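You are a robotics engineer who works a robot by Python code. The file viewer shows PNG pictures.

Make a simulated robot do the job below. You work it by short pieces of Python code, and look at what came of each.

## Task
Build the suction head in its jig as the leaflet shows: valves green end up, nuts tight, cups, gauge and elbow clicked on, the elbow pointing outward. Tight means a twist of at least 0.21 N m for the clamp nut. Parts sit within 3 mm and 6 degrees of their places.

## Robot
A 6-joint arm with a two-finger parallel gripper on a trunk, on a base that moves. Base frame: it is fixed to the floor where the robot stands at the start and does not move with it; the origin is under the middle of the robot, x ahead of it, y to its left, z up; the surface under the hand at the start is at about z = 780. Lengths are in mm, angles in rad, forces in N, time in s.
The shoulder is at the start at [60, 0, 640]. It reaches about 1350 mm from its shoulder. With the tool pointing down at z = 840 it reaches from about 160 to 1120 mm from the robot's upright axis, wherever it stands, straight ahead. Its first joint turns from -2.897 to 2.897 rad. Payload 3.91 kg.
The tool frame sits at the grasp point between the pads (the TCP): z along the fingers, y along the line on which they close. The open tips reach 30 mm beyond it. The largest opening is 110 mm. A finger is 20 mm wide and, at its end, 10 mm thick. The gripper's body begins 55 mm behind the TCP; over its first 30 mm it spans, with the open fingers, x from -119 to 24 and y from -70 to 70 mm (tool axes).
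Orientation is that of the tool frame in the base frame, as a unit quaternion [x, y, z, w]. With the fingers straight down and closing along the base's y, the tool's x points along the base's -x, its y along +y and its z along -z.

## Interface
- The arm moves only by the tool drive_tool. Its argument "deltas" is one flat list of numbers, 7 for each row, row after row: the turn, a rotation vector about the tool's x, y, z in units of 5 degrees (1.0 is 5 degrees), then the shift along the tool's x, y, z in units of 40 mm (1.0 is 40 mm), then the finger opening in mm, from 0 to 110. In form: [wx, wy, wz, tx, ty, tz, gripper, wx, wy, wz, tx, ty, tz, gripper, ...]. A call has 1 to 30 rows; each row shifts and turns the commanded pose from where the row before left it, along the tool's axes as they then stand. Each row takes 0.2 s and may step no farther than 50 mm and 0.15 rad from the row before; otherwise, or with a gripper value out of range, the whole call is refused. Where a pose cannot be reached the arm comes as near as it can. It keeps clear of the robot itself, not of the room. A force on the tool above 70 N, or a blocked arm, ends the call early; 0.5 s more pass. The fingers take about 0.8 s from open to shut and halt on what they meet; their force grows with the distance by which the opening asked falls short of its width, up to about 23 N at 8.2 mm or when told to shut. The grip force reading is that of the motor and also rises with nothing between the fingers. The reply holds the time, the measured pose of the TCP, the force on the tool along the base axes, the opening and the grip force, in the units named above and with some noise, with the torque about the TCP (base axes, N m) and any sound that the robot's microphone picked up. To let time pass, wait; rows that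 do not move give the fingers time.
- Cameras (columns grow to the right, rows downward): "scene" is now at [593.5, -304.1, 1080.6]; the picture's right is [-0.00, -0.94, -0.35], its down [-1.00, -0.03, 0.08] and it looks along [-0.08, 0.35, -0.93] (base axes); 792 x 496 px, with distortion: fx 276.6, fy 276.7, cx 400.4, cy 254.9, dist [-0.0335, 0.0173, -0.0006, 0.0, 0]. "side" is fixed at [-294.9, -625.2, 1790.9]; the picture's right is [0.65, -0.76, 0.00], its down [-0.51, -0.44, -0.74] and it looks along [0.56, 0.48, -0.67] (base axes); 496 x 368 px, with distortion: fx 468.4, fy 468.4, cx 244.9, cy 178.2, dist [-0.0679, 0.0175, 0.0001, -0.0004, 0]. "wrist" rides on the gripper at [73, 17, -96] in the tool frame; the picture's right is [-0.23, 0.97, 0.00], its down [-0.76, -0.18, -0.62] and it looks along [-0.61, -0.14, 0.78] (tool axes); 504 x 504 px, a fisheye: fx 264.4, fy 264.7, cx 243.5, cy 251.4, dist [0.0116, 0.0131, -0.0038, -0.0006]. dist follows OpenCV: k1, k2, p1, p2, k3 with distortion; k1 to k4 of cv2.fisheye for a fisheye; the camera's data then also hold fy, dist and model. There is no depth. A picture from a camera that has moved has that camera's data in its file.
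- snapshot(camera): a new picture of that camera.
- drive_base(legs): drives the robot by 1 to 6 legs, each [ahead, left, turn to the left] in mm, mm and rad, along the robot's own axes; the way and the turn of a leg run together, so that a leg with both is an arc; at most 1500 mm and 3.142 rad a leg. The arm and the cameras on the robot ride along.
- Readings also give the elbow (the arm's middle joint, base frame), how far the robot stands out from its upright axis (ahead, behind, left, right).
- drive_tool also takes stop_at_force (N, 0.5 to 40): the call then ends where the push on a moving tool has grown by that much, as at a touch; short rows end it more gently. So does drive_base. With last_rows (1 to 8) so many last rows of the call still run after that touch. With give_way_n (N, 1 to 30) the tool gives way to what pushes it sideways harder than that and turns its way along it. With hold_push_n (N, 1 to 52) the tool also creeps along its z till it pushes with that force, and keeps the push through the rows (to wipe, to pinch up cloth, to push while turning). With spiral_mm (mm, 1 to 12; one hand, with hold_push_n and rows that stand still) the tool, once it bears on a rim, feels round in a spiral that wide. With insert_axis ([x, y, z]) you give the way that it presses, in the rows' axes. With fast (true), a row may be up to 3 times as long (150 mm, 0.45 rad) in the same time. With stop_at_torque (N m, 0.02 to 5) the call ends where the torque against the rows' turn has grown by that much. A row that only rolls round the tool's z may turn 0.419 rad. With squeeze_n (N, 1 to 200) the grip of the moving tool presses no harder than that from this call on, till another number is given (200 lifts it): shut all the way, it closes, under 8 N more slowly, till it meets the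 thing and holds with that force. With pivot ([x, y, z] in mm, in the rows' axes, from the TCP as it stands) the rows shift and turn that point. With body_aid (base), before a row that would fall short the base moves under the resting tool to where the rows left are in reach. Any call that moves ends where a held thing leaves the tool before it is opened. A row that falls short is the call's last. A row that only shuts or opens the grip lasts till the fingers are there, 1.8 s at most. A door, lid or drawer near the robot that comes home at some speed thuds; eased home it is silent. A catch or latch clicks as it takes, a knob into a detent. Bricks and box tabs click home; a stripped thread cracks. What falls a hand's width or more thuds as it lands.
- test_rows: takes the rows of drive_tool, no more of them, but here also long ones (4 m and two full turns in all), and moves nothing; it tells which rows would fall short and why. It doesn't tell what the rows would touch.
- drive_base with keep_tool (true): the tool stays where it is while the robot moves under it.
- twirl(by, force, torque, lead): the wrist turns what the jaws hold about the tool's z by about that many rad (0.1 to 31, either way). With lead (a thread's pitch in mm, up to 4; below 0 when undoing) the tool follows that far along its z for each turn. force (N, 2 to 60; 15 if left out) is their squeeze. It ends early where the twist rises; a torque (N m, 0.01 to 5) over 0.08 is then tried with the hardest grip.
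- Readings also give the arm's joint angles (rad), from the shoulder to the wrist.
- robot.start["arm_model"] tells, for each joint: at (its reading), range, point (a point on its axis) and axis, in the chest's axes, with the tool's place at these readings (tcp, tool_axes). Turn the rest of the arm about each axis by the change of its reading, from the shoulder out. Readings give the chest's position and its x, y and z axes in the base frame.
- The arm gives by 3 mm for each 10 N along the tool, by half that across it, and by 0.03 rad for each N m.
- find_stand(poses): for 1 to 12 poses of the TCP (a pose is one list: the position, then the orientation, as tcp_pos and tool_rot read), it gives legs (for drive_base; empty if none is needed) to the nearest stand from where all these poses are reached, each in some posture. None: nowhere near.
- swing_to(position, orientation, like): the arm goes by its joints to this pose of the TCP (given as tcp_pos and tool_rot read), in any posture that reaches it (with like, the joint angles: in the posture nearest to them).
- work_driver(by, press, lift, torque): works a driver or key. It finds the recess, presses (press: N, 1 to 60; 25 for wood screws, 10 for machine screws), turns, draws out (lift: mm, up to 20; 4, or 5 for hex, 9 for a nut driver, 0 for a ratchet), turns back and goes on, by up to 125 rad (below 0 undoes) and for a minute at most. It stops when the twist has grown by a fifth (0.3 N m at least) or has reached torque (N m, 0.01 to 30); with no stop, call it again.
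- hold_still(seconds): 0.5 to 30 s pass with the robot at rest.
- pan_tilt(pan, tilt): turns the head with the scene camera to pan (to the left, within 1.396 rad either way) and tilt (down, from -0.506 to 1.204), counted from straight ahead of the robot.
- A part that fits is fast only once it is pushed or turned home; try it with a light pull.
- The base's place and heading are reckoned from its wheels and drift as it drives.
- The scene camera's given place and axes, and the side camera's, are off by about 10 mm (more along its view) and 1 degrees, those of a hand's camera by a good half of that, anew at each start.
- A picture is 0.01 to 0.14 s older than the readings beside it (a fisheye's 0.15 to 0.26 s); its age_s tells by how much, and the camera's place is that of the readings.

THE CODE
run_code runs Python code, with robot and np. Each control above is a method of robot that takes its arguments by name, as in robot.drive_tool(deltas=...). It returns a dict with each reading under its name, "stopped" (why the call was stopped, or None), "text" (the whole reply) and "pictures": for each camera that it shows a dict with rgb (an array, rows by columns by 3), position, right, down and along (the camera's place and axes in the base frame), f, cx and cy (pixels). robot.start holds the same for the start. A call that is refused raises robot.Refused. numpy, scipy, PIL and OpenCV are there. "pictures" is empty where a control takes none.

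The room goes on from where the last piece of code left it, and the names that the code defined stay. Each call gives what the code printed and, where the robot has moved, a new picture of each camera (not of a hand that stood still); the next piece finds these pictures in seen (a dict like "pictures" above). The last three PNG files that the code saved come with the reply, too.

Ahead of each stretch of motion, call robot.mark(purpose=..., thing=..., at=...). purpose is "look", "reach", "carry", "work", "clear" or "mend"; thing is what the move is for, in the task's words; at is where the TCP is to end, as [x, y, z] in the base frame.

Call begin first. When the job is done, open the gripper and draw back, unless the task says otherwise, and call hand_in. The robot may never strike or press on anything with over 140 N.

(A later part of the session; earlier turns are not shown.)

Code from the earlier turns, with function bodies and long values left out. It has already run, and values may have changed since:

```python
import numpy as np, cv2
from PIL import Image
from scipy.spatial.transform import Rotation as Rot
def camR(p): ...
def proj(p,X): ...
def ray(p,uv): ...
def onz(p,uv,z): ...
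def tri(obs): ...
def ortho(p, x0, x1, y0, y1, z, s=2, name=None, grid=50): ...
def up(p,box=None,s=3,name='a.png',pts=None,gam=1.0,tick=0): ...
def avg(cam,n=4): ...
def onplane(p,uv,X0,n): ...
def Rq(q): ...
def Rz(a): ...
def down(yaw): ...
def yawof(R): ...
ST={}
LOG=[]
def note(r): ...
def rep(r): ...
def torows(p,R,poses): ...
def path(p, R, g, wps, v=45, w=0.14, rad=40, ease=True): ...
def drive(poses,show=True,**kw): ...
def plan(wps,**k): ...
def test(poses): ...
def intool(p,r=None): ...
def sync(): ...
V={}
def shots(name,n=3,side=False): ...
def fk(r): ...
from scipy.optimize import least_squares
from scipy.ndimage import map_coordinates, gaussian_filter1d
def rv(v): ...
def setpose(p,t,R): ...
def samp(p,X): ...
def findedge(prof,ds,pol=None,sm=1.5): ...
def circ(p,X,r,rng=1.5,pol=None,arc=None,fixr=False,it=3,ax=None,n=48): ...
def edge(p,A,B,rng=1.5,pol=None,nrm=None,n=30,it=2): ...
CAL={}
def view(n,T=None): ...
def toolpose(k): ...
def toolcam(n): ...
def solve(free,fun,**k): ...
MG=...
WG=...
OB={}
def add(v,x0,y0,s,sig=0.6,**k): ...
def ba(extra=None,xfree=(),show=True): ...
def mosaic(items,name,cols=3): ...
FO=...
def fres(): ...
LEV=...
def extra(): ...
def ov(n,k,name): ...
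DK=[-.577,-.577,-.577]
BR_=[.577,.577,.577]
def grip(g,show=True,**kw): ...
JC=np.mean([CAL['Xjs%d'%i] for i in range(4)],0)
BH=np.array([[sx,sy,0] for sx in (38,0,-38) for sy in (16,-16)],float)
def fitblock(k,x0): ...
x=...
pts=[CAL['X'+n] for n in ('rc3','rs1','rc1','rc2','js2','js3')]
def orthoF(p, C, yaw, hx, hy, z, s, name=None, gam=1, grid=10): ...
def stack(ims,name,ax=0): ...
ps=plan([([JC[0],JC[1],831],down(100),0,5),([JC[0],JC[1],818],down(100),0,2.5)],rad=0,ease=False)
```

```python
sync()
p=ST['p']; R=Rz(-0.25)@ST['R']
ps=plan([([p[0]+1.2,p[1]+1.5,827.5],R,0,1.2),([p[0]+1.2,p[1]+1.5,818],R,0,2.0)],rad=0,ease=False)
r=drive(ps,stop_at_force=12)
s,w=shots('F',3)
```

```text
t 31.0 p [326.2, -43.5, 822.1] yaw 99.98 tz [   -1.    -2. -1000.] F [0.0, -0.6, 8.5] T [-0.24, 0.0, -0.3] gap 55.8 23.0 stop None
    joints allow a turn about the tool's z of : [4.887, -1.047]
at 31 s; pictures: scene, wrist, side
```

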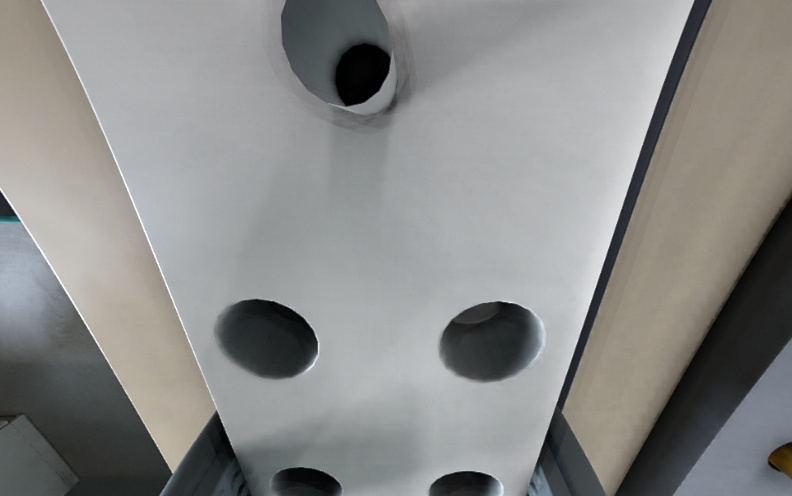

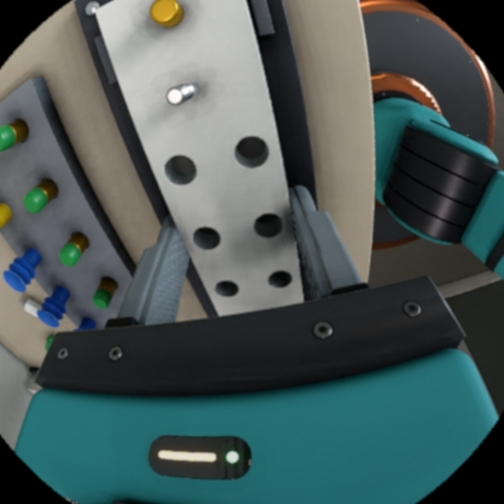

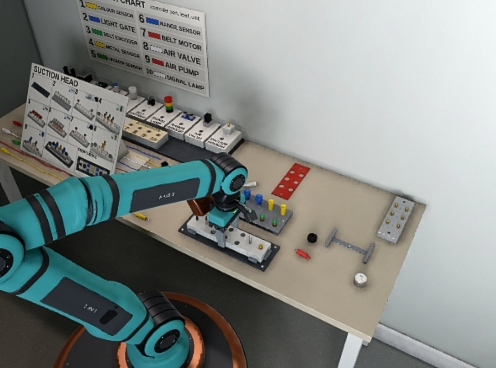

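```python
def J(u,v,z): return Rz(10)@np.array([u,v,0.])+[JC[0],JC[1],z]
def toJ(X): 
    X=np.asarray(X,float); return (X-[JC[0],JC[1],0])@Rz(10)
stack([orthoF(view(v),JC,10,60,150,z,5,gam=.6) for v,z in (('0s',786),('Fw',786))],'a.png')
stack([orthoF(view(v),J(20,-120,0),10,40,40,z,14,gam=.6,grid=5) for v,z in (('0s',786),('Bs',786))],'b.png',1)
for v in ('0s','As','Bs','Fs','Fw'): print(v,toJ(view(v)['position']))
```

```text
0s [ 219.34 -307.63 1073.12]
As [ 124.13   75.5  1049.27]
Bs [ 277.44 -279.27  934.44]
Fs [  4.46  63.34 839.48]
Fw [-20.03 -73.67 917.79]
at 31 s; pictures: a.png
```

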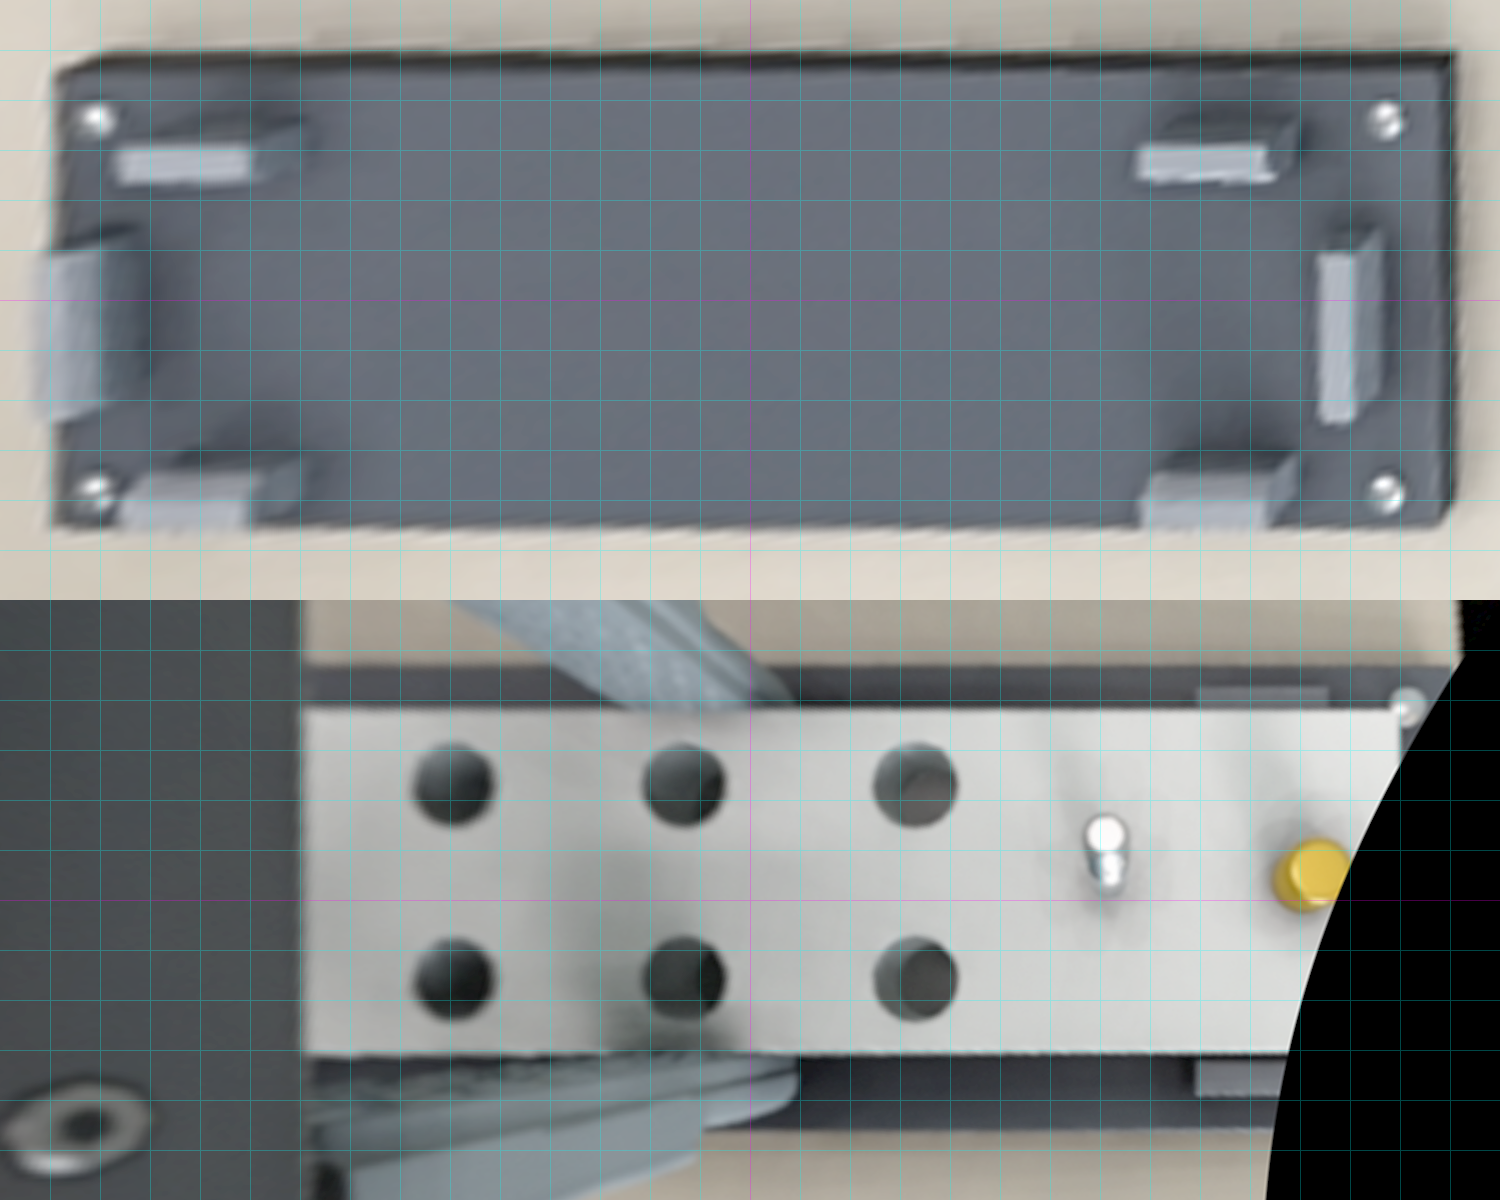

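```python
robot.mark(purpose="clear",thing="manifold block",at=[float(JC[0]),float(JC[1]),905])
# commanded pose lies about 3 mm under the measured one: ease the load, then open
rows=[0,0,0,0,0,-2.5/40,0, 0,0,0,0,0,0,70]
r=note(robot.drive_tool(deltas=rows)); ST['g']=70; rep(r)
shots('G',2)
sync(); p=ST['p']
r=drive(plan([([p[0],p[1],905],ST['R'],62,30)]))
s,w=shots('H',3,True)
stack([orthoF(view(v),JC,10,55,150,z,5,gam=.8) for v,z in (('Hs',807),('Hw',807))],'a.png')
```

```text
t 31.7 p [325.9, -43.1, 820.0] yaw 99.98 tz [    0.    -3. -1000.] F [0.7, -0.2, -0.1] T [0.0, 0.0, -0.02] gap 69.9 0.1 stop None
    joints allow a turn about the tool's z of : [4.887, -1.047]
t 33.7 p [324.8, -43.2, 904.7] yaw 99.98 tz [   -1.    -2. -1000.] F [-0.2, -0.4, 0.6] T [-0.01, -0.01, -0.04] gap 61.7 0.2 stop None
    joints allow a turn about the tool's z of : [4.887, -1.047]
at 34 s; pictures: scene, wrist, side, a.png
```

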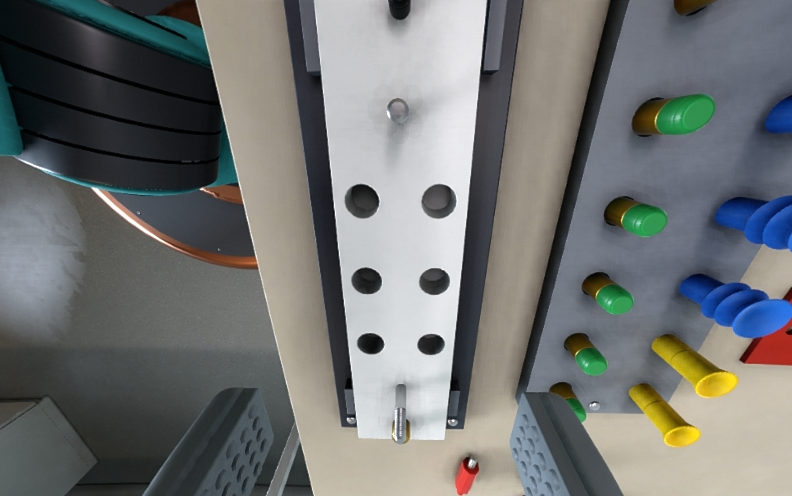

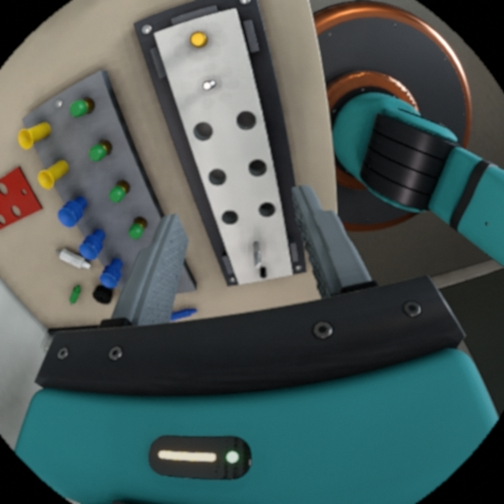

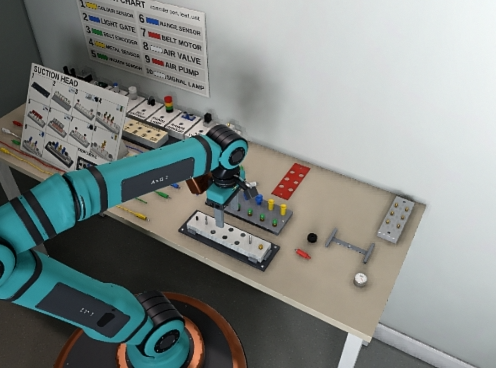

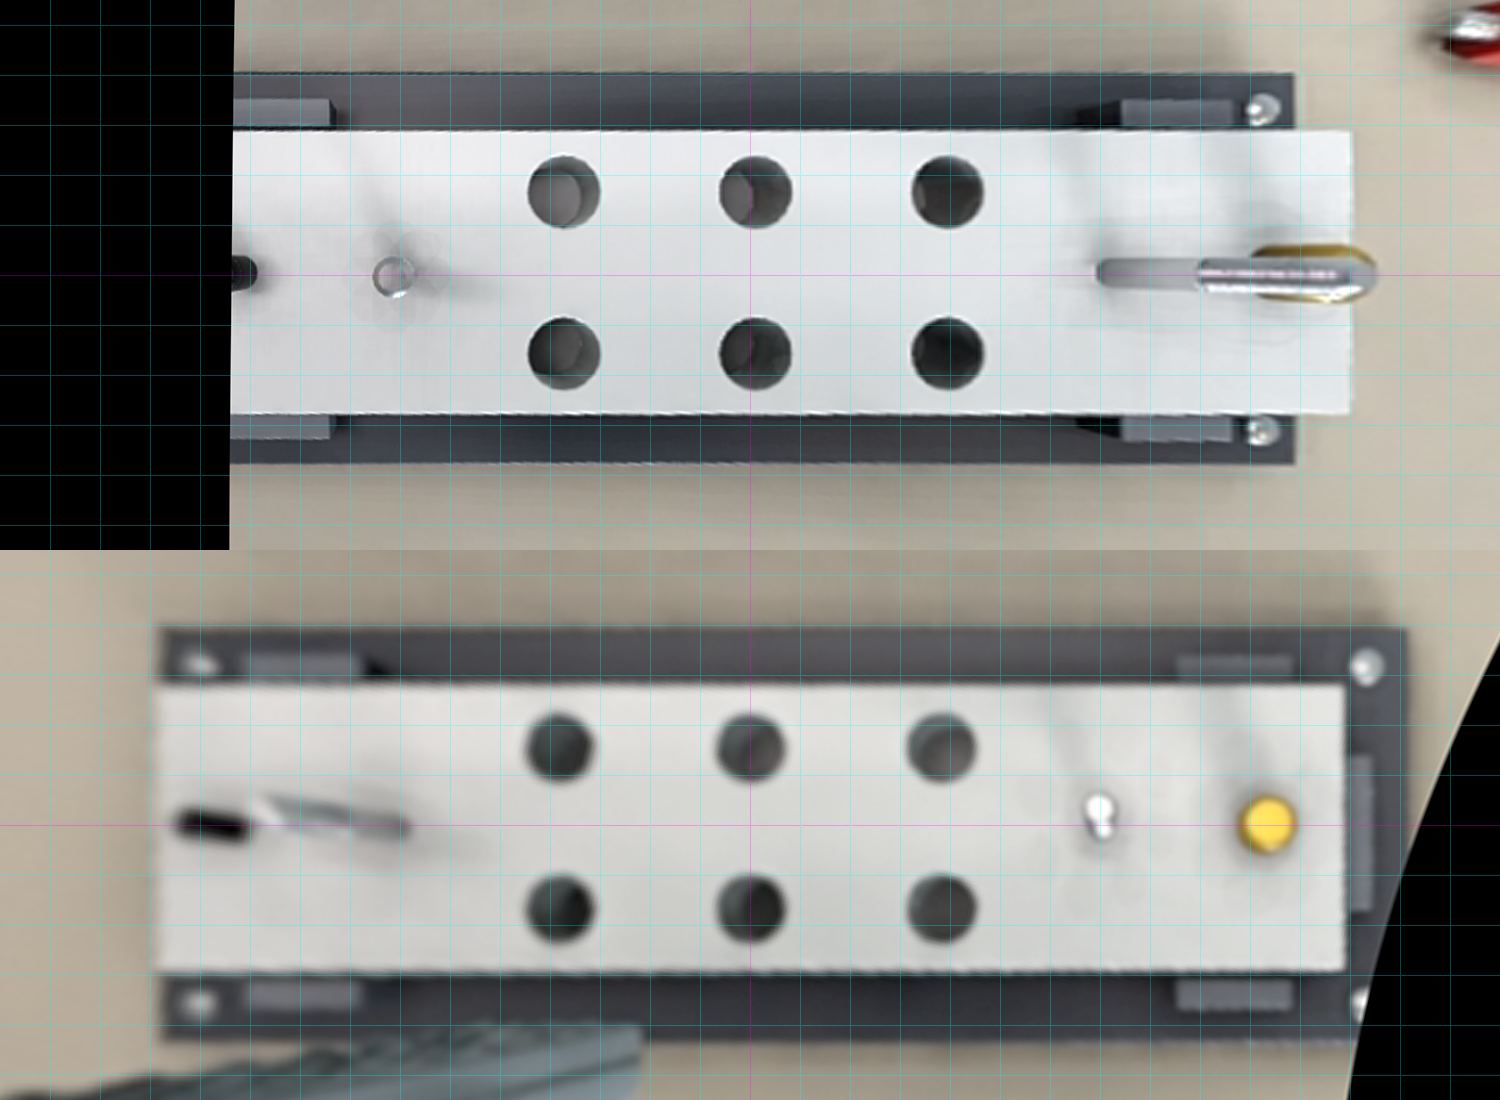

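```python
HU=[(16,38),(16,0),(16,-38),(-16,38),(-16,0),(-16,-38)]
def holeobs(v,idx,z=807.5,rng=2.0,pre='kh',sig=.3):
    for h in idx:
        X0=CAL.get('X%s%d'%(pre,h),J(*HU[h],z))
        c=circ(view(v),X0,7,rng=rng,pol=BR_,it=4)
        print(v,h,toJ(c['X'])[:2]-HU[h],'r %.2f res %.2f'%(c['r'],c['res']))
        if abs(c['r']-7)<.4 and c['res']<.12: OB[v,'%s%d'%(pre,h)]=(c['uv'],sig)
holeobs('Hs',range(6)); holeobs('Hw',range(6)); holeobs('Gw',range(6)); holeobs('Gs',[0,3],sig=1)
def oadd(v,C,yaw,hx,hy,z,s,sig=.5,off=(0,0),**k):
    for n,(a,b) in k.items():
        X=Rz(yaw)@np.array([hx-(b-off[1]+.5)/s,hy-(a-off[0]+.5)/s,0])+[C[0],C[1],z]; OB[v,n]=(proj(view(v),X),sig)
oadd('Hs',JC,10,55,150,807,5,js2=(1263,108),js3=(1263,430),jc3=(1295,464))
oadd('Hw',JC,10,55,150,807,5,off=(0,550),js2=(1367,665),js0=(200,663),js1=(199,1003))
add('Hs',0,0,1,sig=.8,rs1=(594.5,405.5)); add('Hw',0,0,1,sig=.8,rs1=(59,103.5))
add('Dw',0,0,4,rs1=(45,475),rc3=(226,294))
def blob(v,n,r=3.2,pol=DK,sig=.4):
    c=circ(view(v),CAL['X'+n],r,rng=1.3,pol=pol,it=4); print(v,n,c['X']-CAL['X'+n],c['r'],c['res']); return c
for v,n in [('Hs','rs1'),('Hw','rs1')]:
    c=blob(v,n)
def LEVfix(): pass
LEV.append(['kh%d'%i for i in range(6)]) if len(LEV)==7 else None
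o,names=ba(extra,['fing'])
for n in LEV[7]+LEV[2]+LEV[3]+LEV[4]+['bh0']: print(n,toJ(CAL['X'+n]))
for k in 'ABCDGH':
    d=[]
    for c in 'sw':
        p=V[k+c]; M=MG if c=='s' else WG
        R=camR(p)@M[1].T; d.append(np.concatenate([p['position']-R@M[0]-p['tp'],Rot.from_matrix(p['tR'].T@R).as_rotvec()*1000]))
    print(k,'BA',CAL['T'+k]*[1,1,1,1e3,1e3,1e3],'s',d[0],'w',d[1])
```

```text
Hs 0 [ 0.47 -0.72] r 7.24 res 0.03
Hs 1 [ 0.46 -0.85] r 7.25 res 0.03
Hs 2 [ 0.49 -1.08] r 7.22 res 0.03
Hs 3 [ 0.27 -0.73] r 7.22 res 0.02
Hs 4 [ 0.3  -0.89] r 7.22 res 0.03
Hs 5 [ 0.29 -1.1 ] r 7.23 res 0.04
Hw 0 [-0.77 -0.21] r 6.70 res 0.04
Hw 1 [-0.79 -0.36] r 6.80 res 0.07
Hw 2 [-0.73 -0.42] r 6.92 res 0.05
Hw 3 [-0.9  -0.33] r 6.70 res 0.07
Hw 4 [-0.8  -0.39] r 6.84 res 0.05
Hw 5 [-0.81 -0.41] r 6.88 res 0.05
Gw 0 [-0.6   0.03] r 6.90 res 0.05
Gw 1 [-0.57 -0.55] r 7.07 res 0.05
Gw 2 [-0.59 -1.19] r 7.19 res 0.03
Gw 3 [-1.14 -0.15] r 6.93 res 0.07
Gw 4 [-1.06 -0.66] r 7.09 res 0.04
Gw 5 [-1.1  -1.28] r 7.15 res 0.05
Gs 0 [ 0.41 -2.8 ] r 7.49 res 0.04
Gs 3 [-0.85 -2.8 ] r 7.55 res 0.06
Hs rs1 [ 0.71 -0.75  0.  ] 1.9815724330330604 0.16636813004061946
Hw rs1 [-0.95  0.47  0.  ] 1.634634288792864 0.0760101273267883
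cost 96.4204794077443 455 182
ts [-65.44  -4.33 -17.56] [0.27 0.22 0.59]
tw [ 71.5   19.93 -95.55] [0.34 0.28 0.61]
fing [ 9.6  29.55  1.95 -0.06 -0.  ] [0.09 0.57 0.3  0.2  0.15]
drs [ -0.05 -21.23  -6.52] [1.13 1.3  1.04] drw [0.57 5.69 9.19] [1.36 1.45 1.17]
G0s [-0.35 -0.25 -0.12] [-0.2   1.06  0.11]
G1s [-0.22 -0.13 -0.03] [-0.81  0.92  0.24]
T0 [0.14 0.21 0.04] [-1.15 -0.22  0.61]
TA [-0.12 -0.12  0.48] [ 1.25  0.03 -0.02]
TB [-0.33  0.24 -0.54] [ 0.31  0.15 -0.37]
TC [ 0.38 -0.29  0.49] [ 0.01  0.   -0.42]
TD [-0.04 -0.14 -0.05] [-0.22  0.03  0.31]
TG [ 0.42  0.39 -0.33] [0.03 0.39 0.27]
TH [-0.36 -0.23 -0.06] [-0.59 -0.78 -0.12]
0s rms 0.21 []
0w rms 0.33 []
1s rms 0.12 []
As rms 0.25 []
Aw rms 0.60 [('rc0', [-0.3, 1.3]), ('rc1', [0.7, 1.7]), ('rs0', [0.3, 1.1])]
Bs rms 0.23 []
Bw rms 0.34 []
Cs rms 0.42 []
Cw rms 0.16 []
Dw rms 0.36 []
Gw rms 0.16 []
Hs rms 0.31 []
Hw rms 0.72 [('kh0', [-1.1, 0.1]), ('kh1', [-1.2, 0.1]), ('kh2', [-1.3, -0.1]), ('kh5', [-1.0, -0.3]), ('rs1', [-1.6, -0.0])]
kh0 [ 15.87  37.42 807.91]
kh1 [ 15.89  -0.63 807.86]
kh2 [ 15.93 -38.83 807.79]
kh3 [-16.31  37.36 807.86]
kh4 [-16.29  -0.69 807.84]
kh5 [-16.34 -38.88 807.77]
js0 [ 37.16 127.53 788.52]
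js1 [-37.14 127.81 788.53]
js2 [  37.31 -128.65  788.57]
js3 [ -36.95 -128.7   788.58]
jc1 [-44.89 137.89 786.99]
jc3 [ -45.19 -138.6   786.98]
rc0 [177.96 131.54 791.13]
rc1 [ 82.5  131.64 791.13]
rc2 [ 178.16 -112.43  791.14]
rc3 [  82.73 -112.37  791.16]
bh0 [ 300.02 -173.84  799.49]
A BA [-0.12 -0.12  0.48  1.25  0.03 -0.02] s [ 0.11 -0.23  0.59  0.51 -0.38 -0.62] w [ 0.64 -0.59  0.37  0.81 -2.08 -0.74]
B BA [-0.33  0.24 -0.54  0.31  0.15 -0.37] s [-0.42  0.36 -0.28 -0.77  0.55 -0.8 ] w [-0.21  1.3   0.19 -0.95 -0.14 -1.61]
C BA [ 0.38 -0.29  0.49  0.01  0.   -0.42] s [ 0.22  0.05  1.23  0.83  0.57 -0.64] w [ 0.09 -0.41  0.3   0.72  1.51 -2.88]
D BA [-0.04 -0.14 -0.05 -0.22  0.03  0.31] s [-0.26 -1.64  0.2  -3.08  0.05 -0.49] w [ 0.84 -1.1   1.34 -3.07  0.2  -0.09]
G BA [ 0.42  0.39 -0.33  0.03  0.39  0.27] s [ 0.58  0.13 -0.37 -3.29 -0.92 -1.83] w [ 1.9   0.35 -1.15 -2.13  0.1  -1.21]
H BA [-0.36 -0.23 -0.06 -0.59 -0.78 -0.12] s [ 0.08 -0.96 -0.01 -1.44  0.03 -1.55] w [ 1.47 -1.   -1.19 -0.32  2.22 -1.09]
at 34 s; pictures: none, as the robot has not moved
```

```python
def gray(p): return cv2.cvtColor(p['rgb'],cv2.COLOR_RGB2GRAY).astype(np.float32)
def track(ref,im,c,h):
    a=ref[c[1]-h:c[1]+h,c[0]-h:c[0]+h]; W=np.array([[1,0,c[0]-h],[0,1,c[1]-h]],np.float32)
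    try:
        cc,W=cv2.findTransformECC(a,im,W,cv2.MOTION_TRANSLATION,(3,60,1e-4),None,3); return np.array([W[0,2]-c[0]+h,W[1,2]-c[1]+h,cc])
    except Exception: return np.array([np.nan]*3)
ref=gray(V['Bw'])
for k in ['0','2','A','B','C','D','E','F','G','H']:
    print(k,[track(ref,gray(V[k+'w']),c,h).round(2).tolist() for c,h in [((232,457),10),((185,457),34),((411,309),11),((322,329),11),((115,353),10)]])
for k in 'ABCDEFGH':
    s_,w_=V[k+'s'],V[k+'w']
    print(k,camR(s_).T@(w_['position']-s_['position']), Rot.from_matrix(camR(s_).T@camR(w_)).as_rotvec()*1000)
print([L['head pan, tilt'] for L in LOG])
it=[]
for k in 'BCGH':
    g=V[k+'s']['gap']; hw,zt,go,x0,y0=CAL['fing']
    F=np.array([[x0+sx*hw,y0+sy*(g+go)/2,zt] for sy in (1,-1) for sx in (-1,1)]); uv=proj(toolcam(k+'s'),F)
    for j in (0,2): it.append(((V[k+'s'],(uv[j,0]-30,uv[j,1]-8,uv[j,0]+30,uv[j,1]+62),6),dict(pts=uv)))
mosaic(it,'a.png',4)
```

```text
0 [[0.01, 0.07, 1.0], [0.19, -0.11, 0.78], [0.47, 0.37, 0.74], [0.06, 1.26, 0.59], [nan, nan, nan]]
2 [[0.0, -0.0, 1.0], [-0.02, -0.07, 0.98], [0.35, 0.12, 0.78], [0.42, 0.76, 0.37], [1.7, -0.81, 0.64]]
A [[0.03, 0.03, 1.0], [0.11, -0.02, 0.96], [0.2, 0.69, 0.76], [-0.4, 1.75, 0.55], [nan, nan, nan]]
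B [[-0.0, -0.0, 1.0], [0.03, 0.0, 1.0], [-0.01, -0.0, 1.0], [-0.01, -0.0, 1.0], [-0.0, 0.0, 1.0]]
C [[0.01, 0.0, 1.0], [0.01, -0.0, 1.0], [-0.12, 0.13, 0.99], [-0.16, 0.03, 1.0], [0.08, -0.08, 0.99]]
D [[-0.01, -0.0, 1.0], [-0.07, -0.01, 1.0], [1.53, 0.2, 0.66], [0.88, 0.55, 0.81], [1.61, -1.24, 0.56]]
E [[-0.04, 0.03, 1.0], [-0.07, -0.01, 1.0], [1.47, 0.18, 0.66], [0.93, 0.52, 0.81], [1.66, -1.24, 0.56]]
F [[-0.04, 0.01, 1.0], [-0.07, -0.01, 1.0], [1.47, 0.18, 0.67], [0.93, 0.52, 0.81], [1.67, -1.26, 0.56]]
G [[-0.04, 0.02, 1.0], [-0.06, -0.01, 1.0], [1.47, 0.19, 0.67], [0.88, 0.53, 0.81], [1.69, -1.27, 0.56]]
H [[-0.02, -0.01, 1.0], [-0.05, -0.01, 1.0], [1.54, 0.21, 0.66], [1.02, 0.58, 0.77], [1.59, -1.29, 0.57]]
A [-17.47 154.53 -10.03] [  -41.65  1514.82 -2489.03]
B [-17.83 156.16 -10.16] [  -41.01  1513.84 -2490.39]
C [-17.18 154.3   -9.57] [  -41.12  1512.59 -2492.86]
D [-16.41 155.24 -11.36] [  -41.63  1512.22 -2490.02]
E [-17.15 154.94 -10.56] [  -40.74  1511.01 -2491.36]
F [-16.35 155.51 -10.5 ] [  -40.54  1511.94 -2490.05]
G [-16.37 154.7   -9.54] [  -43.48  1511.25 -2490.5 ]
H [-16.33 154.72  -9.19] [  -43.57  1509.88 -2491.53]
[[0.36, 0.08], [0.0, -0.499], [0.0, -0.501], [0.0, 0.419], [0.0, 0.419], [0.0, 0.419], [0.0, 0.419], [0.0, 0.419], [0.0, 0.419], [0.0, 0.419], [0.0, 0.419], [0.0, 0.419], [0.0, 0.419]]
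at 34 s; pictures: a.png
```

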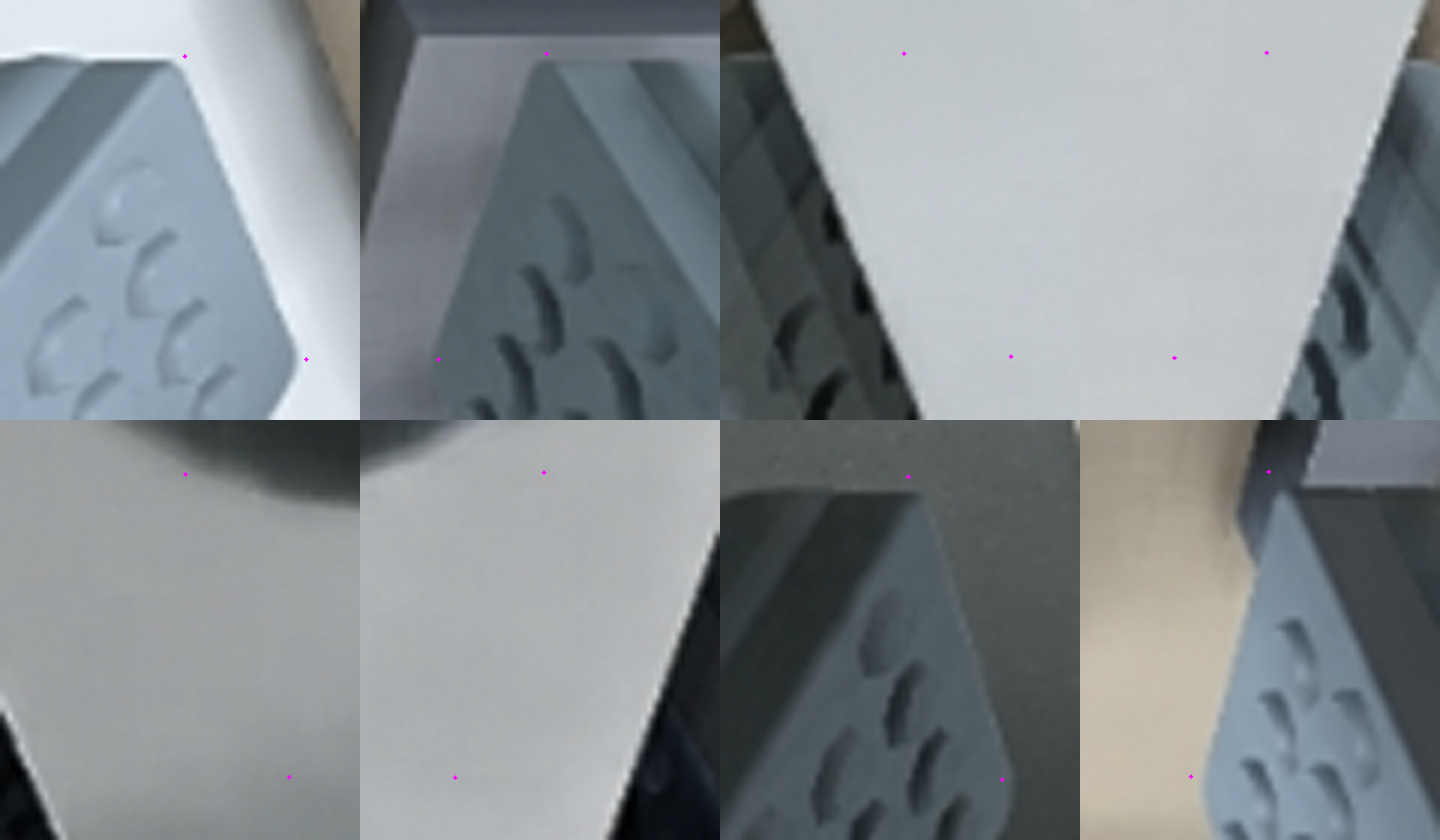

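```python
PIV=np.array([-85.,0,-130])
def mount(n):
    t,R=CAL['t'+n[-1]],rv(CAL['r'+n[-1]])
    if n[-1]=='s':
        d=CAL.get('P'+n[:-1],np.zeros(2)); Q=rv([d[0],d[1],0]); return PIV+Q@(t-PIV),Q@R
    return t,R
def toolcam(n): return setpose(V[n],*mount(n))
def view(n):
    p=V[n]
    if n[-1]=='d': 
        d=CAL.get('D',np.zeros(6)); return setpose(p,p['position']+d[:3],camR(p)@rv(d[3:]))
    if 'tp' in p:
        d=CAL.get('T'+n[:-1],np.zeros(6)); R=p['tR']@rv(d[3:]); t=p['tp']+d[:3]; tm,Rm=mount(n)
        return setpose(p,t+R@tm,R@Rm)
    Rg=camR(p); dR=MG[1].T@rv(CAL['rs']); dt=MG[1].T@(CAL['ts']-MG[0]); d=CAL.get('G'+n,np.zeros(6))
    return setpose(p,p['position']+Rg@dt+d[:3],Rg@dR@rv(d[3:]))
FO=[(n,g,uv) for n,(c,g,uv) in zip(['3s','As','Bs','0w','Aw','Bw'],FO)]
FO.append(('Hs',61.7,[(258.6,387.2),(274.2,435.6),(521.2,391.6),(509,442.5)]))
def fpts(g):
    hw,zt,go,x0,y0=CAL['fing']; return np.array([[x0+sx*hw,y0+sy*(g+go)/2,zt] for sy in (1,-1) for sx in (-1,1)])
print(proj(toolcam('Hs'),fpts(61.7)))
up(V['Hs'],(240,375,540,460),5,'a.png',pts=FO[-1][2],tick=10)
def fres(): return np.concatenate([(proj(toolcam(n),fpts(g))-uv).ravel()/.7 for n,g,uv in FO])
PK=['P'+k for k in '3ABCH']
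for k in PK: CAL.setdefault(k,np.zeros(2))
def extra():
    o=[fres(),[(CAL['fing'][1]-30)/.7,CAL['fing'][3]/.3,CAL['fing'][4]/.2]]+[CAL[k]/.003 for k in PK]
    for g in LEV:
        z=np.array([CAL['X'+n][2] for n in g]); o.append((z-z.mean())/.15)
    return np.concatenate(o)
o,names=ba(extra,['fing']+PK); print([CAL[k]*1000 for k in PK]); print(fres().round(1))
for n in LEV[7]+LEV[2]+LEV[3]+LEV[4]+['bh0']: print(n,toJ(CAL['X'+n]))
```

```text
[[255.93 384.96]
 [271.55 435.44]
 [519.97 389.15]
 [507.01 439.94]]
cost 60.38213894321373 473 192
ts [-65.35  -4.33 -17.33] [0.3  0.26 0.6 ]
tw [ 71.4   20.02 -95.16] [0.33 0.28 0.62]
fing [ 9.55 29.61  1.71 -0.01  0.04] [0.06 0.59 0.23 0.2  0.15]
P3 [-0.  0.] [0. 0.]
PA [-0.  0.] [0. 0.]
PB [ 0. -0.] [0. 0.]
PC [ 0. -0.] [0. 0.]
PH [-0. -0.] [0. 0.]
drs [ -1.09 -20.69  -6.38] [1.48 1.59 0.98] drw [0.63 5.38 8.83] [1.34 1.42 1.1 ]
G0s [-0.2  -0.22 -0.09] [0.03 1.04 0.39]
G1s [-0.18 -0.04 -0.11] [-0.63  0.86  0.06]
T0 [0.1  0.22 0.07] [-1.3  -0.06  0.59]
TA [-0.05 -0.17  0.39] [ 1.43 -0.35  0.21]
TB [-0.23  0.35 -0.51] [-0.51  0.07 -0.02]
TC [ 0.28 -0.32  0.36] [ 0.02  0.09 -0.4 ]
TD [-0.08 -0.15 -0.1 ] [-0.34 -0.04  0.38]
TG [ 0.11  0.41 -0.32] [-0.03  0.29  0.08]
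TH [-0.06 -0.29  0.14] [ 0.1  -0.33 -0.36]
0s rms 0.22 []
0w rms 0.33 []
1s rms 0.13 []
As rms 0.21 []
Aw rms 0.51 [('rc0', [-0.3, 1.1]), ('rc1', [0.7, 1.4])]
Bs rms 0.22 []
Bw rms 0.34 [('rc3', [-0.8, 0.9])]
Cs rms 0.03 []
Cw rms 0.14 []
Dw rms 0.43 []
Gw rms 0.14 []
Hs rms 0.15 []
Hw rms 0.24 []
[array([-2.01,  1.91]), array([-0.44,  0.27]), array([ 1.24, -1.54]), array([ 0.35, -0.38]), array([-3.99, -2.44])]
[-0.5 -0.4  0.1 -1.   0.   0.7 -0.6  0.9 -0.3 -0.6 -0.  -0.5 -0.1 -1.2 -0.2  0.2  0.2  1.1 -0.3  1.1 -0.2 -0.   0.4 -1.  -1.7 -1.3  0.1  0.2  0.4  0.5  0.2
 -0.  -1.  -1.3 -0.8  0.6  0.6  0.2  0.7 -0.3  0.4 -2.  -0.8  1.   0.3  0.2  0.1 -0.4 -0.  -0.8 -0.5  1.8  1.4  0.   0.  -0.4]
kh0 [ 15.46  37.56 807.6 ]
kh1 [ 15.49  -0.5  807.56]
kh2 [ 15.54 -38.69 807.5 ]
kh3 [-16.71  37.47 807.56]
kh4 [-16.64  -0.61 807.55]
kh5 [-16.66 -38.79 807.5 ]
js0 [ 37.19 127.49 788.35]
js1 [-37.03 127.73 788.35]
js2 [  37.11 -128.52  788.38]
js3 [ -37.33 -128.57  788.39]
jc1 [-44.94 137.87 786.84]
jc3 [ -45.56 -138.45  786.81]
rc0 [177.74 131.6  790.85]
rc1 [ 82.28 131.76 790.86]
rc2 [ 177.99 -112.43  790.87]
rc3 [  82.51 -112.24  790.88]
bh0 [ 299.98 -173.87  799.12]
at 34 s; pictures: a.png
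```

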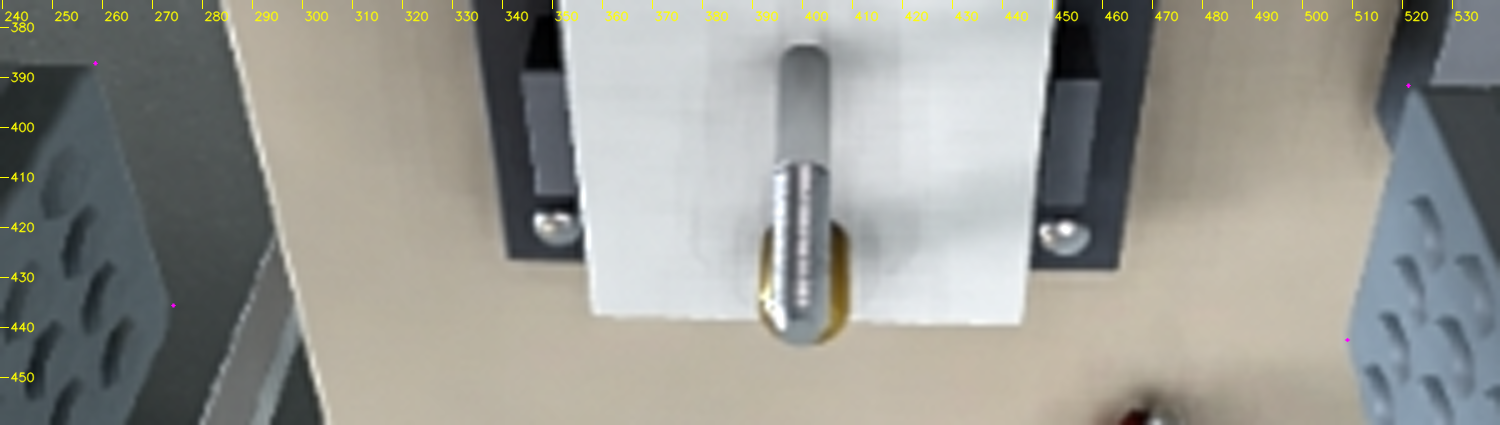

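```python
src4=r'''
def ring(cam,C,r,a0=0,a1=360,n=24,A=None,rel=True):
    # circle in the plane of A's x,y ; angles counted from the direction toward the camera
    A=np.eye(3) if A is None else A; C=np.asarray(C,float); d=A.T@(cam['position']-C)
    th=(np.arctan2(d[1],d[0]) if rel else 0)+np.radians(np.linspace(a0,a1,n,endpoint=(a1-a0)<360))
    N=np.stack([np.cos(th),np.sin(th),0*th],1)@A.T; T=np.stack([-np.sin(th),np.cos(th),0*th],1)@A.T
    return C+r*N,T,N
def sides(cam,C,r,h0,h1,n=8,A=None,sg=(1,-1)):
    A=np.eye(3) if A is None else A; C=np.asarray(C,float); d=A.T@(cam['position']-C); P=[];Ns=[]
    b=np.arccos(min(r/np.hypot(d[0],d[1]),1))
    for s in sg:
        th=np.arctan2(d[1],d[0])+s*b; N=A@[np.cos(th),np.sin(th),0]
        P.append(C+r*N+np.linspace(h0,h1,n)[:,None]*A[:,2]); Ns.append(np.tile(N,(n,1)))
    P=np.concatenate(P); return P,np.tile(A[:,2],(len(P),1)),np.concatenate(Ns)
def seg(A,B,N,n=10,m=0.1):
    A=np.asarray(A,float);B=np.asarray(B,float); t=np.linspace(m,1-m,n)[:,None]; T=(B-A)/np.linalg.norm(B-A)
    return A+t*(B-A),np.tile(T,(n,1)),np.tile(np.asarray(N,float),(n,1))
def cat(L): return [np.concatenate([l[i] for l in L]) for i in range(3)]
def efit(cams,model,x0,rngs=(4,2.5,1.5),pol=None,prior=None,name=None,zoom=None,gam=1,pad=14,show=True,cols=None):
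    # cams: dict name->camera ; model(x,name,cam)->list of (P,T,N)
    x=np.array(x0,float); ims={n:[gaussian_filter1d(gaussian_filter1d(c['rgb'][...,k].astype(float),.5,axis=0),.5,axis=1) for k in range(3)] for n,c in cams.items()}
    for rg in rngs:
        D={}
        for n,c in cams.items():
            P,T,N=cat(model(x,n,c)); uv=proj(c,P); t=proj(c,P+T*.05)-uv; t/=np.linalg.norm(t,axis=1)[:,None]+1e-12
            nn=np.stack([t[:,1],-t[:,0]],1); nn*=np.where(((proj(c,P+N*.05)-uv)*nn).sum(1)<0,-1,1)[:,None]
            ds=np.arange(-rg-.75,rg+.76,.25); Q=uv[:,None]+nn[:,None]*ds[None,:,None]
            prof=np.stack([map_coordinates(ims[n][k],[Q[...,1],Q[...,0]],order=3,mode='nearest') for k in range(3)],-1)
            d,m=findedge(prof,ds,pol,sm=1.5); H,W=c['rgb'].shape[:2]
            m=m*((uv[:,0]>2)&(uv[:,0]<W-3)&(uv[:,1]>2)&(uv[:,1]<H-3))
            w=np.clip(m/max(np.percentile(m,60),0.5),0,1); D[n]=(uv+nn*d[:,None],nn,w)
        def F(x):
            o=[D[n][2]*((proj(c,cat(model(x,n,c))[0])-D[n][0])*D[n][1]).sum(1) for n,c in cams.items()]
            o=np.concatenate(o)/.4; o=np.sign(o)*np.sqrt(np.log1p(o*o))
            return o if prior is None else np.concatenate([o,(x-np.array(x0))/np.array(prior)])
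        o=least_squares(F,x,diff_step=None,x_scale='jac'); x=o.x
    res={n:float(np.median(np.abs(((proj(c,cat(model(x,n,c))[0])-D[n][0])*D[n][1]).sum(1))).round(2)) for n,c in cams.items()}
    if show: print('fit',x,res)
    if name:
        its=[]; k=len(cams); cols=cols or min(k,3); cw=1500//cols if k>1 else 900
        for n,c in cams.items():
            uv=proj(c,cat(model(x,n,c))[0]); H,W=c['rgb'].shape[:2]
            lo=np.clip(uv.min(0)-pad,0,[W-20,H-20]); hi=np.clip(uv.max(0)+pad,20,[W,H]); s=zoom or min(min(cw,750)/max(hi-lo),14)
            its.append(((c,(lo[0],lo[1],hi[0],hi[1]),s),dict(pts=uv,gam=gam)))
        mosaic(its,name,cols)
    return x
def cams(*ns): return {n:view(n) for n in ns}
def tcams(k): return {k+c:toolcam(k+c) for c in 'sw'}
'''
open('h4.py','w').write(src4); exec(src4)
def cylm(z0,top=True,lo=1.0,ch=0.0):
    def m(x,n,c):
        C=np.array([x[0],x[1],0]); L=[ring(c,C+[0,0,x[2]-ch],x[3],100,260,12),ring(c,C+[0,0,z0],x[3],-75,75,12)]
        if np.hypot(*(c['position']-C)[:2])>25: L.append(sides(c,C,x[3],z0+lo,x[2]-1.5,6))
        return L
    return m
B0=np.array([642.02,-200.67,799.12]); B0=np.mean([CAL['Xbh%d'%i] for i in range(6)],0)
def Bk(u,v,z=0): return B0+Rz(9.33)@[u,v,z]
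x=efit(cams('0s','1s','Bw'),cylm(B0[2]),[*Bk(0,103)[:2],809,5.5],name='a.png'); print('brass',Rz(-9.33)@(x[:3]-B0))
x=efit(cams('0s','Bs','Bw'),cylm(B0[2]),[*Bk(0,-103)[:2],809,3.5],name='b.png'); print('black',Rz(-9.33)@(x[:3]-B0))
x=efit(cams('0s','1s','Bs'),cylm(B0[2]),[*Bk(0,70)[:2],829,3],name='c.png'); print('stud',Rz(-9.33)@(x[:3]-B0))
```

```text
fit [625.21 -99.6  807.69   5.44] {'0s': 0.09, '1s': 0.14, 'Bw': 1.73}
brass [  0.05 102.53   8.58]
fit [ 658.48 -301.88  808.23    3.35] {'0s': 0.14, 'Bs': 0.15, 'Bw': 0.53}
black [   0.09 -102.47    9.12]
fit [ 630.66 -131.53  829.36    2.79] {'0s': 0.2, '1s': 0.13, 'Bs': 0.32}
stud [ 0.25 70.13 30.25]
at 34 s; pictures: a.png, b.png, c.png
```

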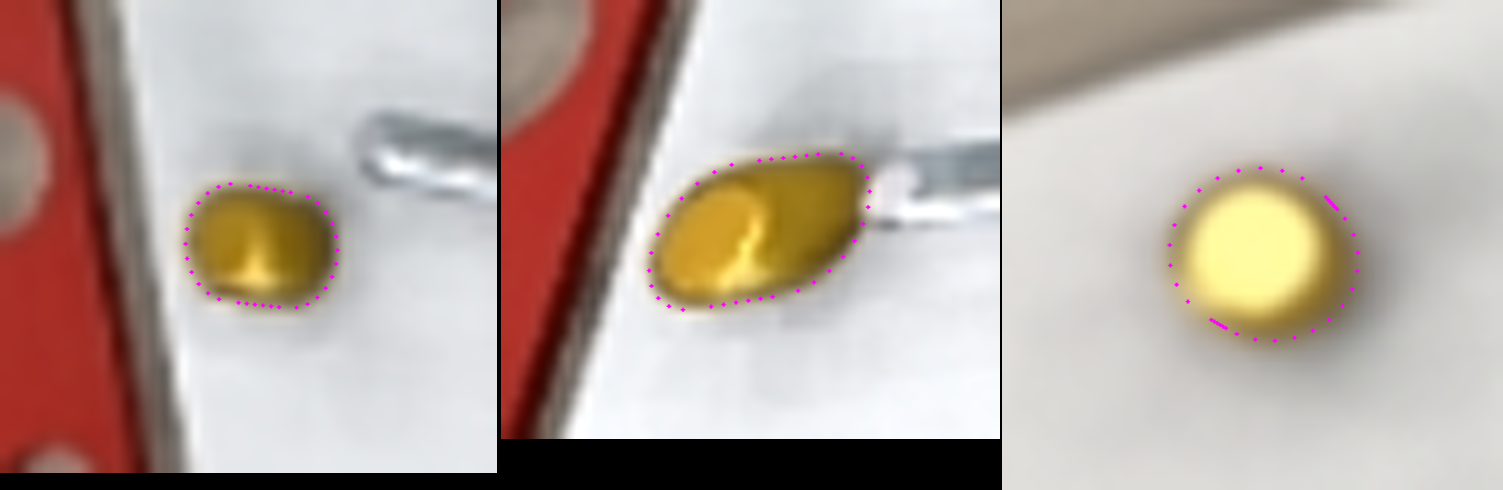

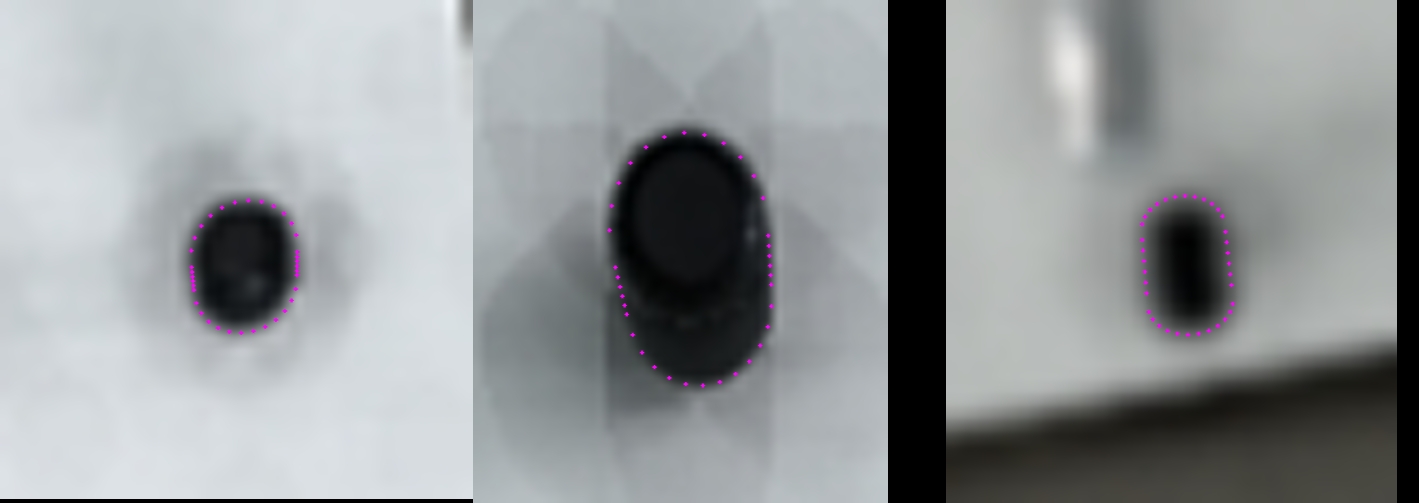

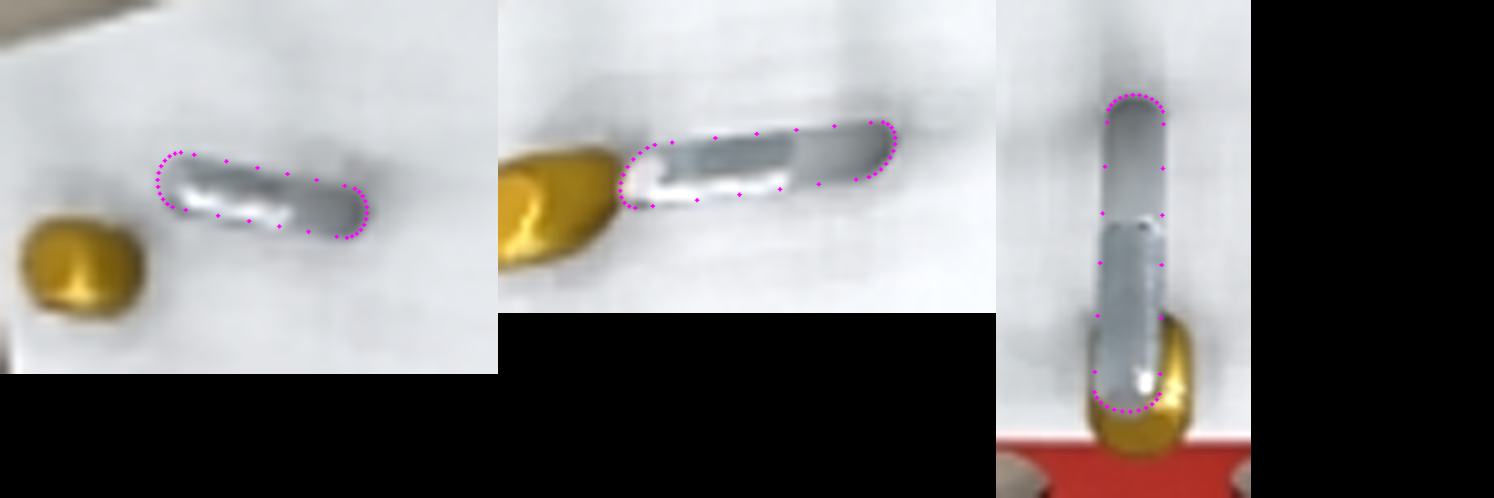

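```python
x=efit(cams('0s','0w'),lambda x,n,c:[ring(c,x[:3],x[3],0,360,30)],[437.6,-394.5,799,15.5],name='a.png')
GA=x
KB=np.mean([CAL['Xkh%d'%i] for i in range(6)],0); print(KB)
def K(u,v,z=0): return KB+Rz(10)@np.array([u,v,z],float)
def toK(X): return (np.asarray(X,float)-KB)@Rz(10)
sync()
robot.mark(purpose="reach",thing="gauge",at=[float(GA[0]),float(GA[1]),814])
ps=plan([([GA[0]-8,GA[1]+25,890],down(-76),56),([GA[0],GA[1],862],down(-80),56,20)],w=0.148,rad=30)
test(ps)
r=drive(ps); s,w=shots('I',3,True)
```

```text
fit [ 437.2  -393.87  801.28   14.73] {'0s': 0.28, '0w': 0.31}
[325.33 -42.14 807.55]
24 every row is in reach
t 39.0 p [438.1, -392.8, 858.6] yaw -79.86 tz [    5.     3. -1000.] F [-0.7, -0.7, -0.7] T [-0.01, 0.03, 0.01] gap 56.1 0.1 stop None
    joints allow a turn about the tool's z of : [2.269, -3.491]
at 39 s; pictures: scene, wrist, side, a.png
```

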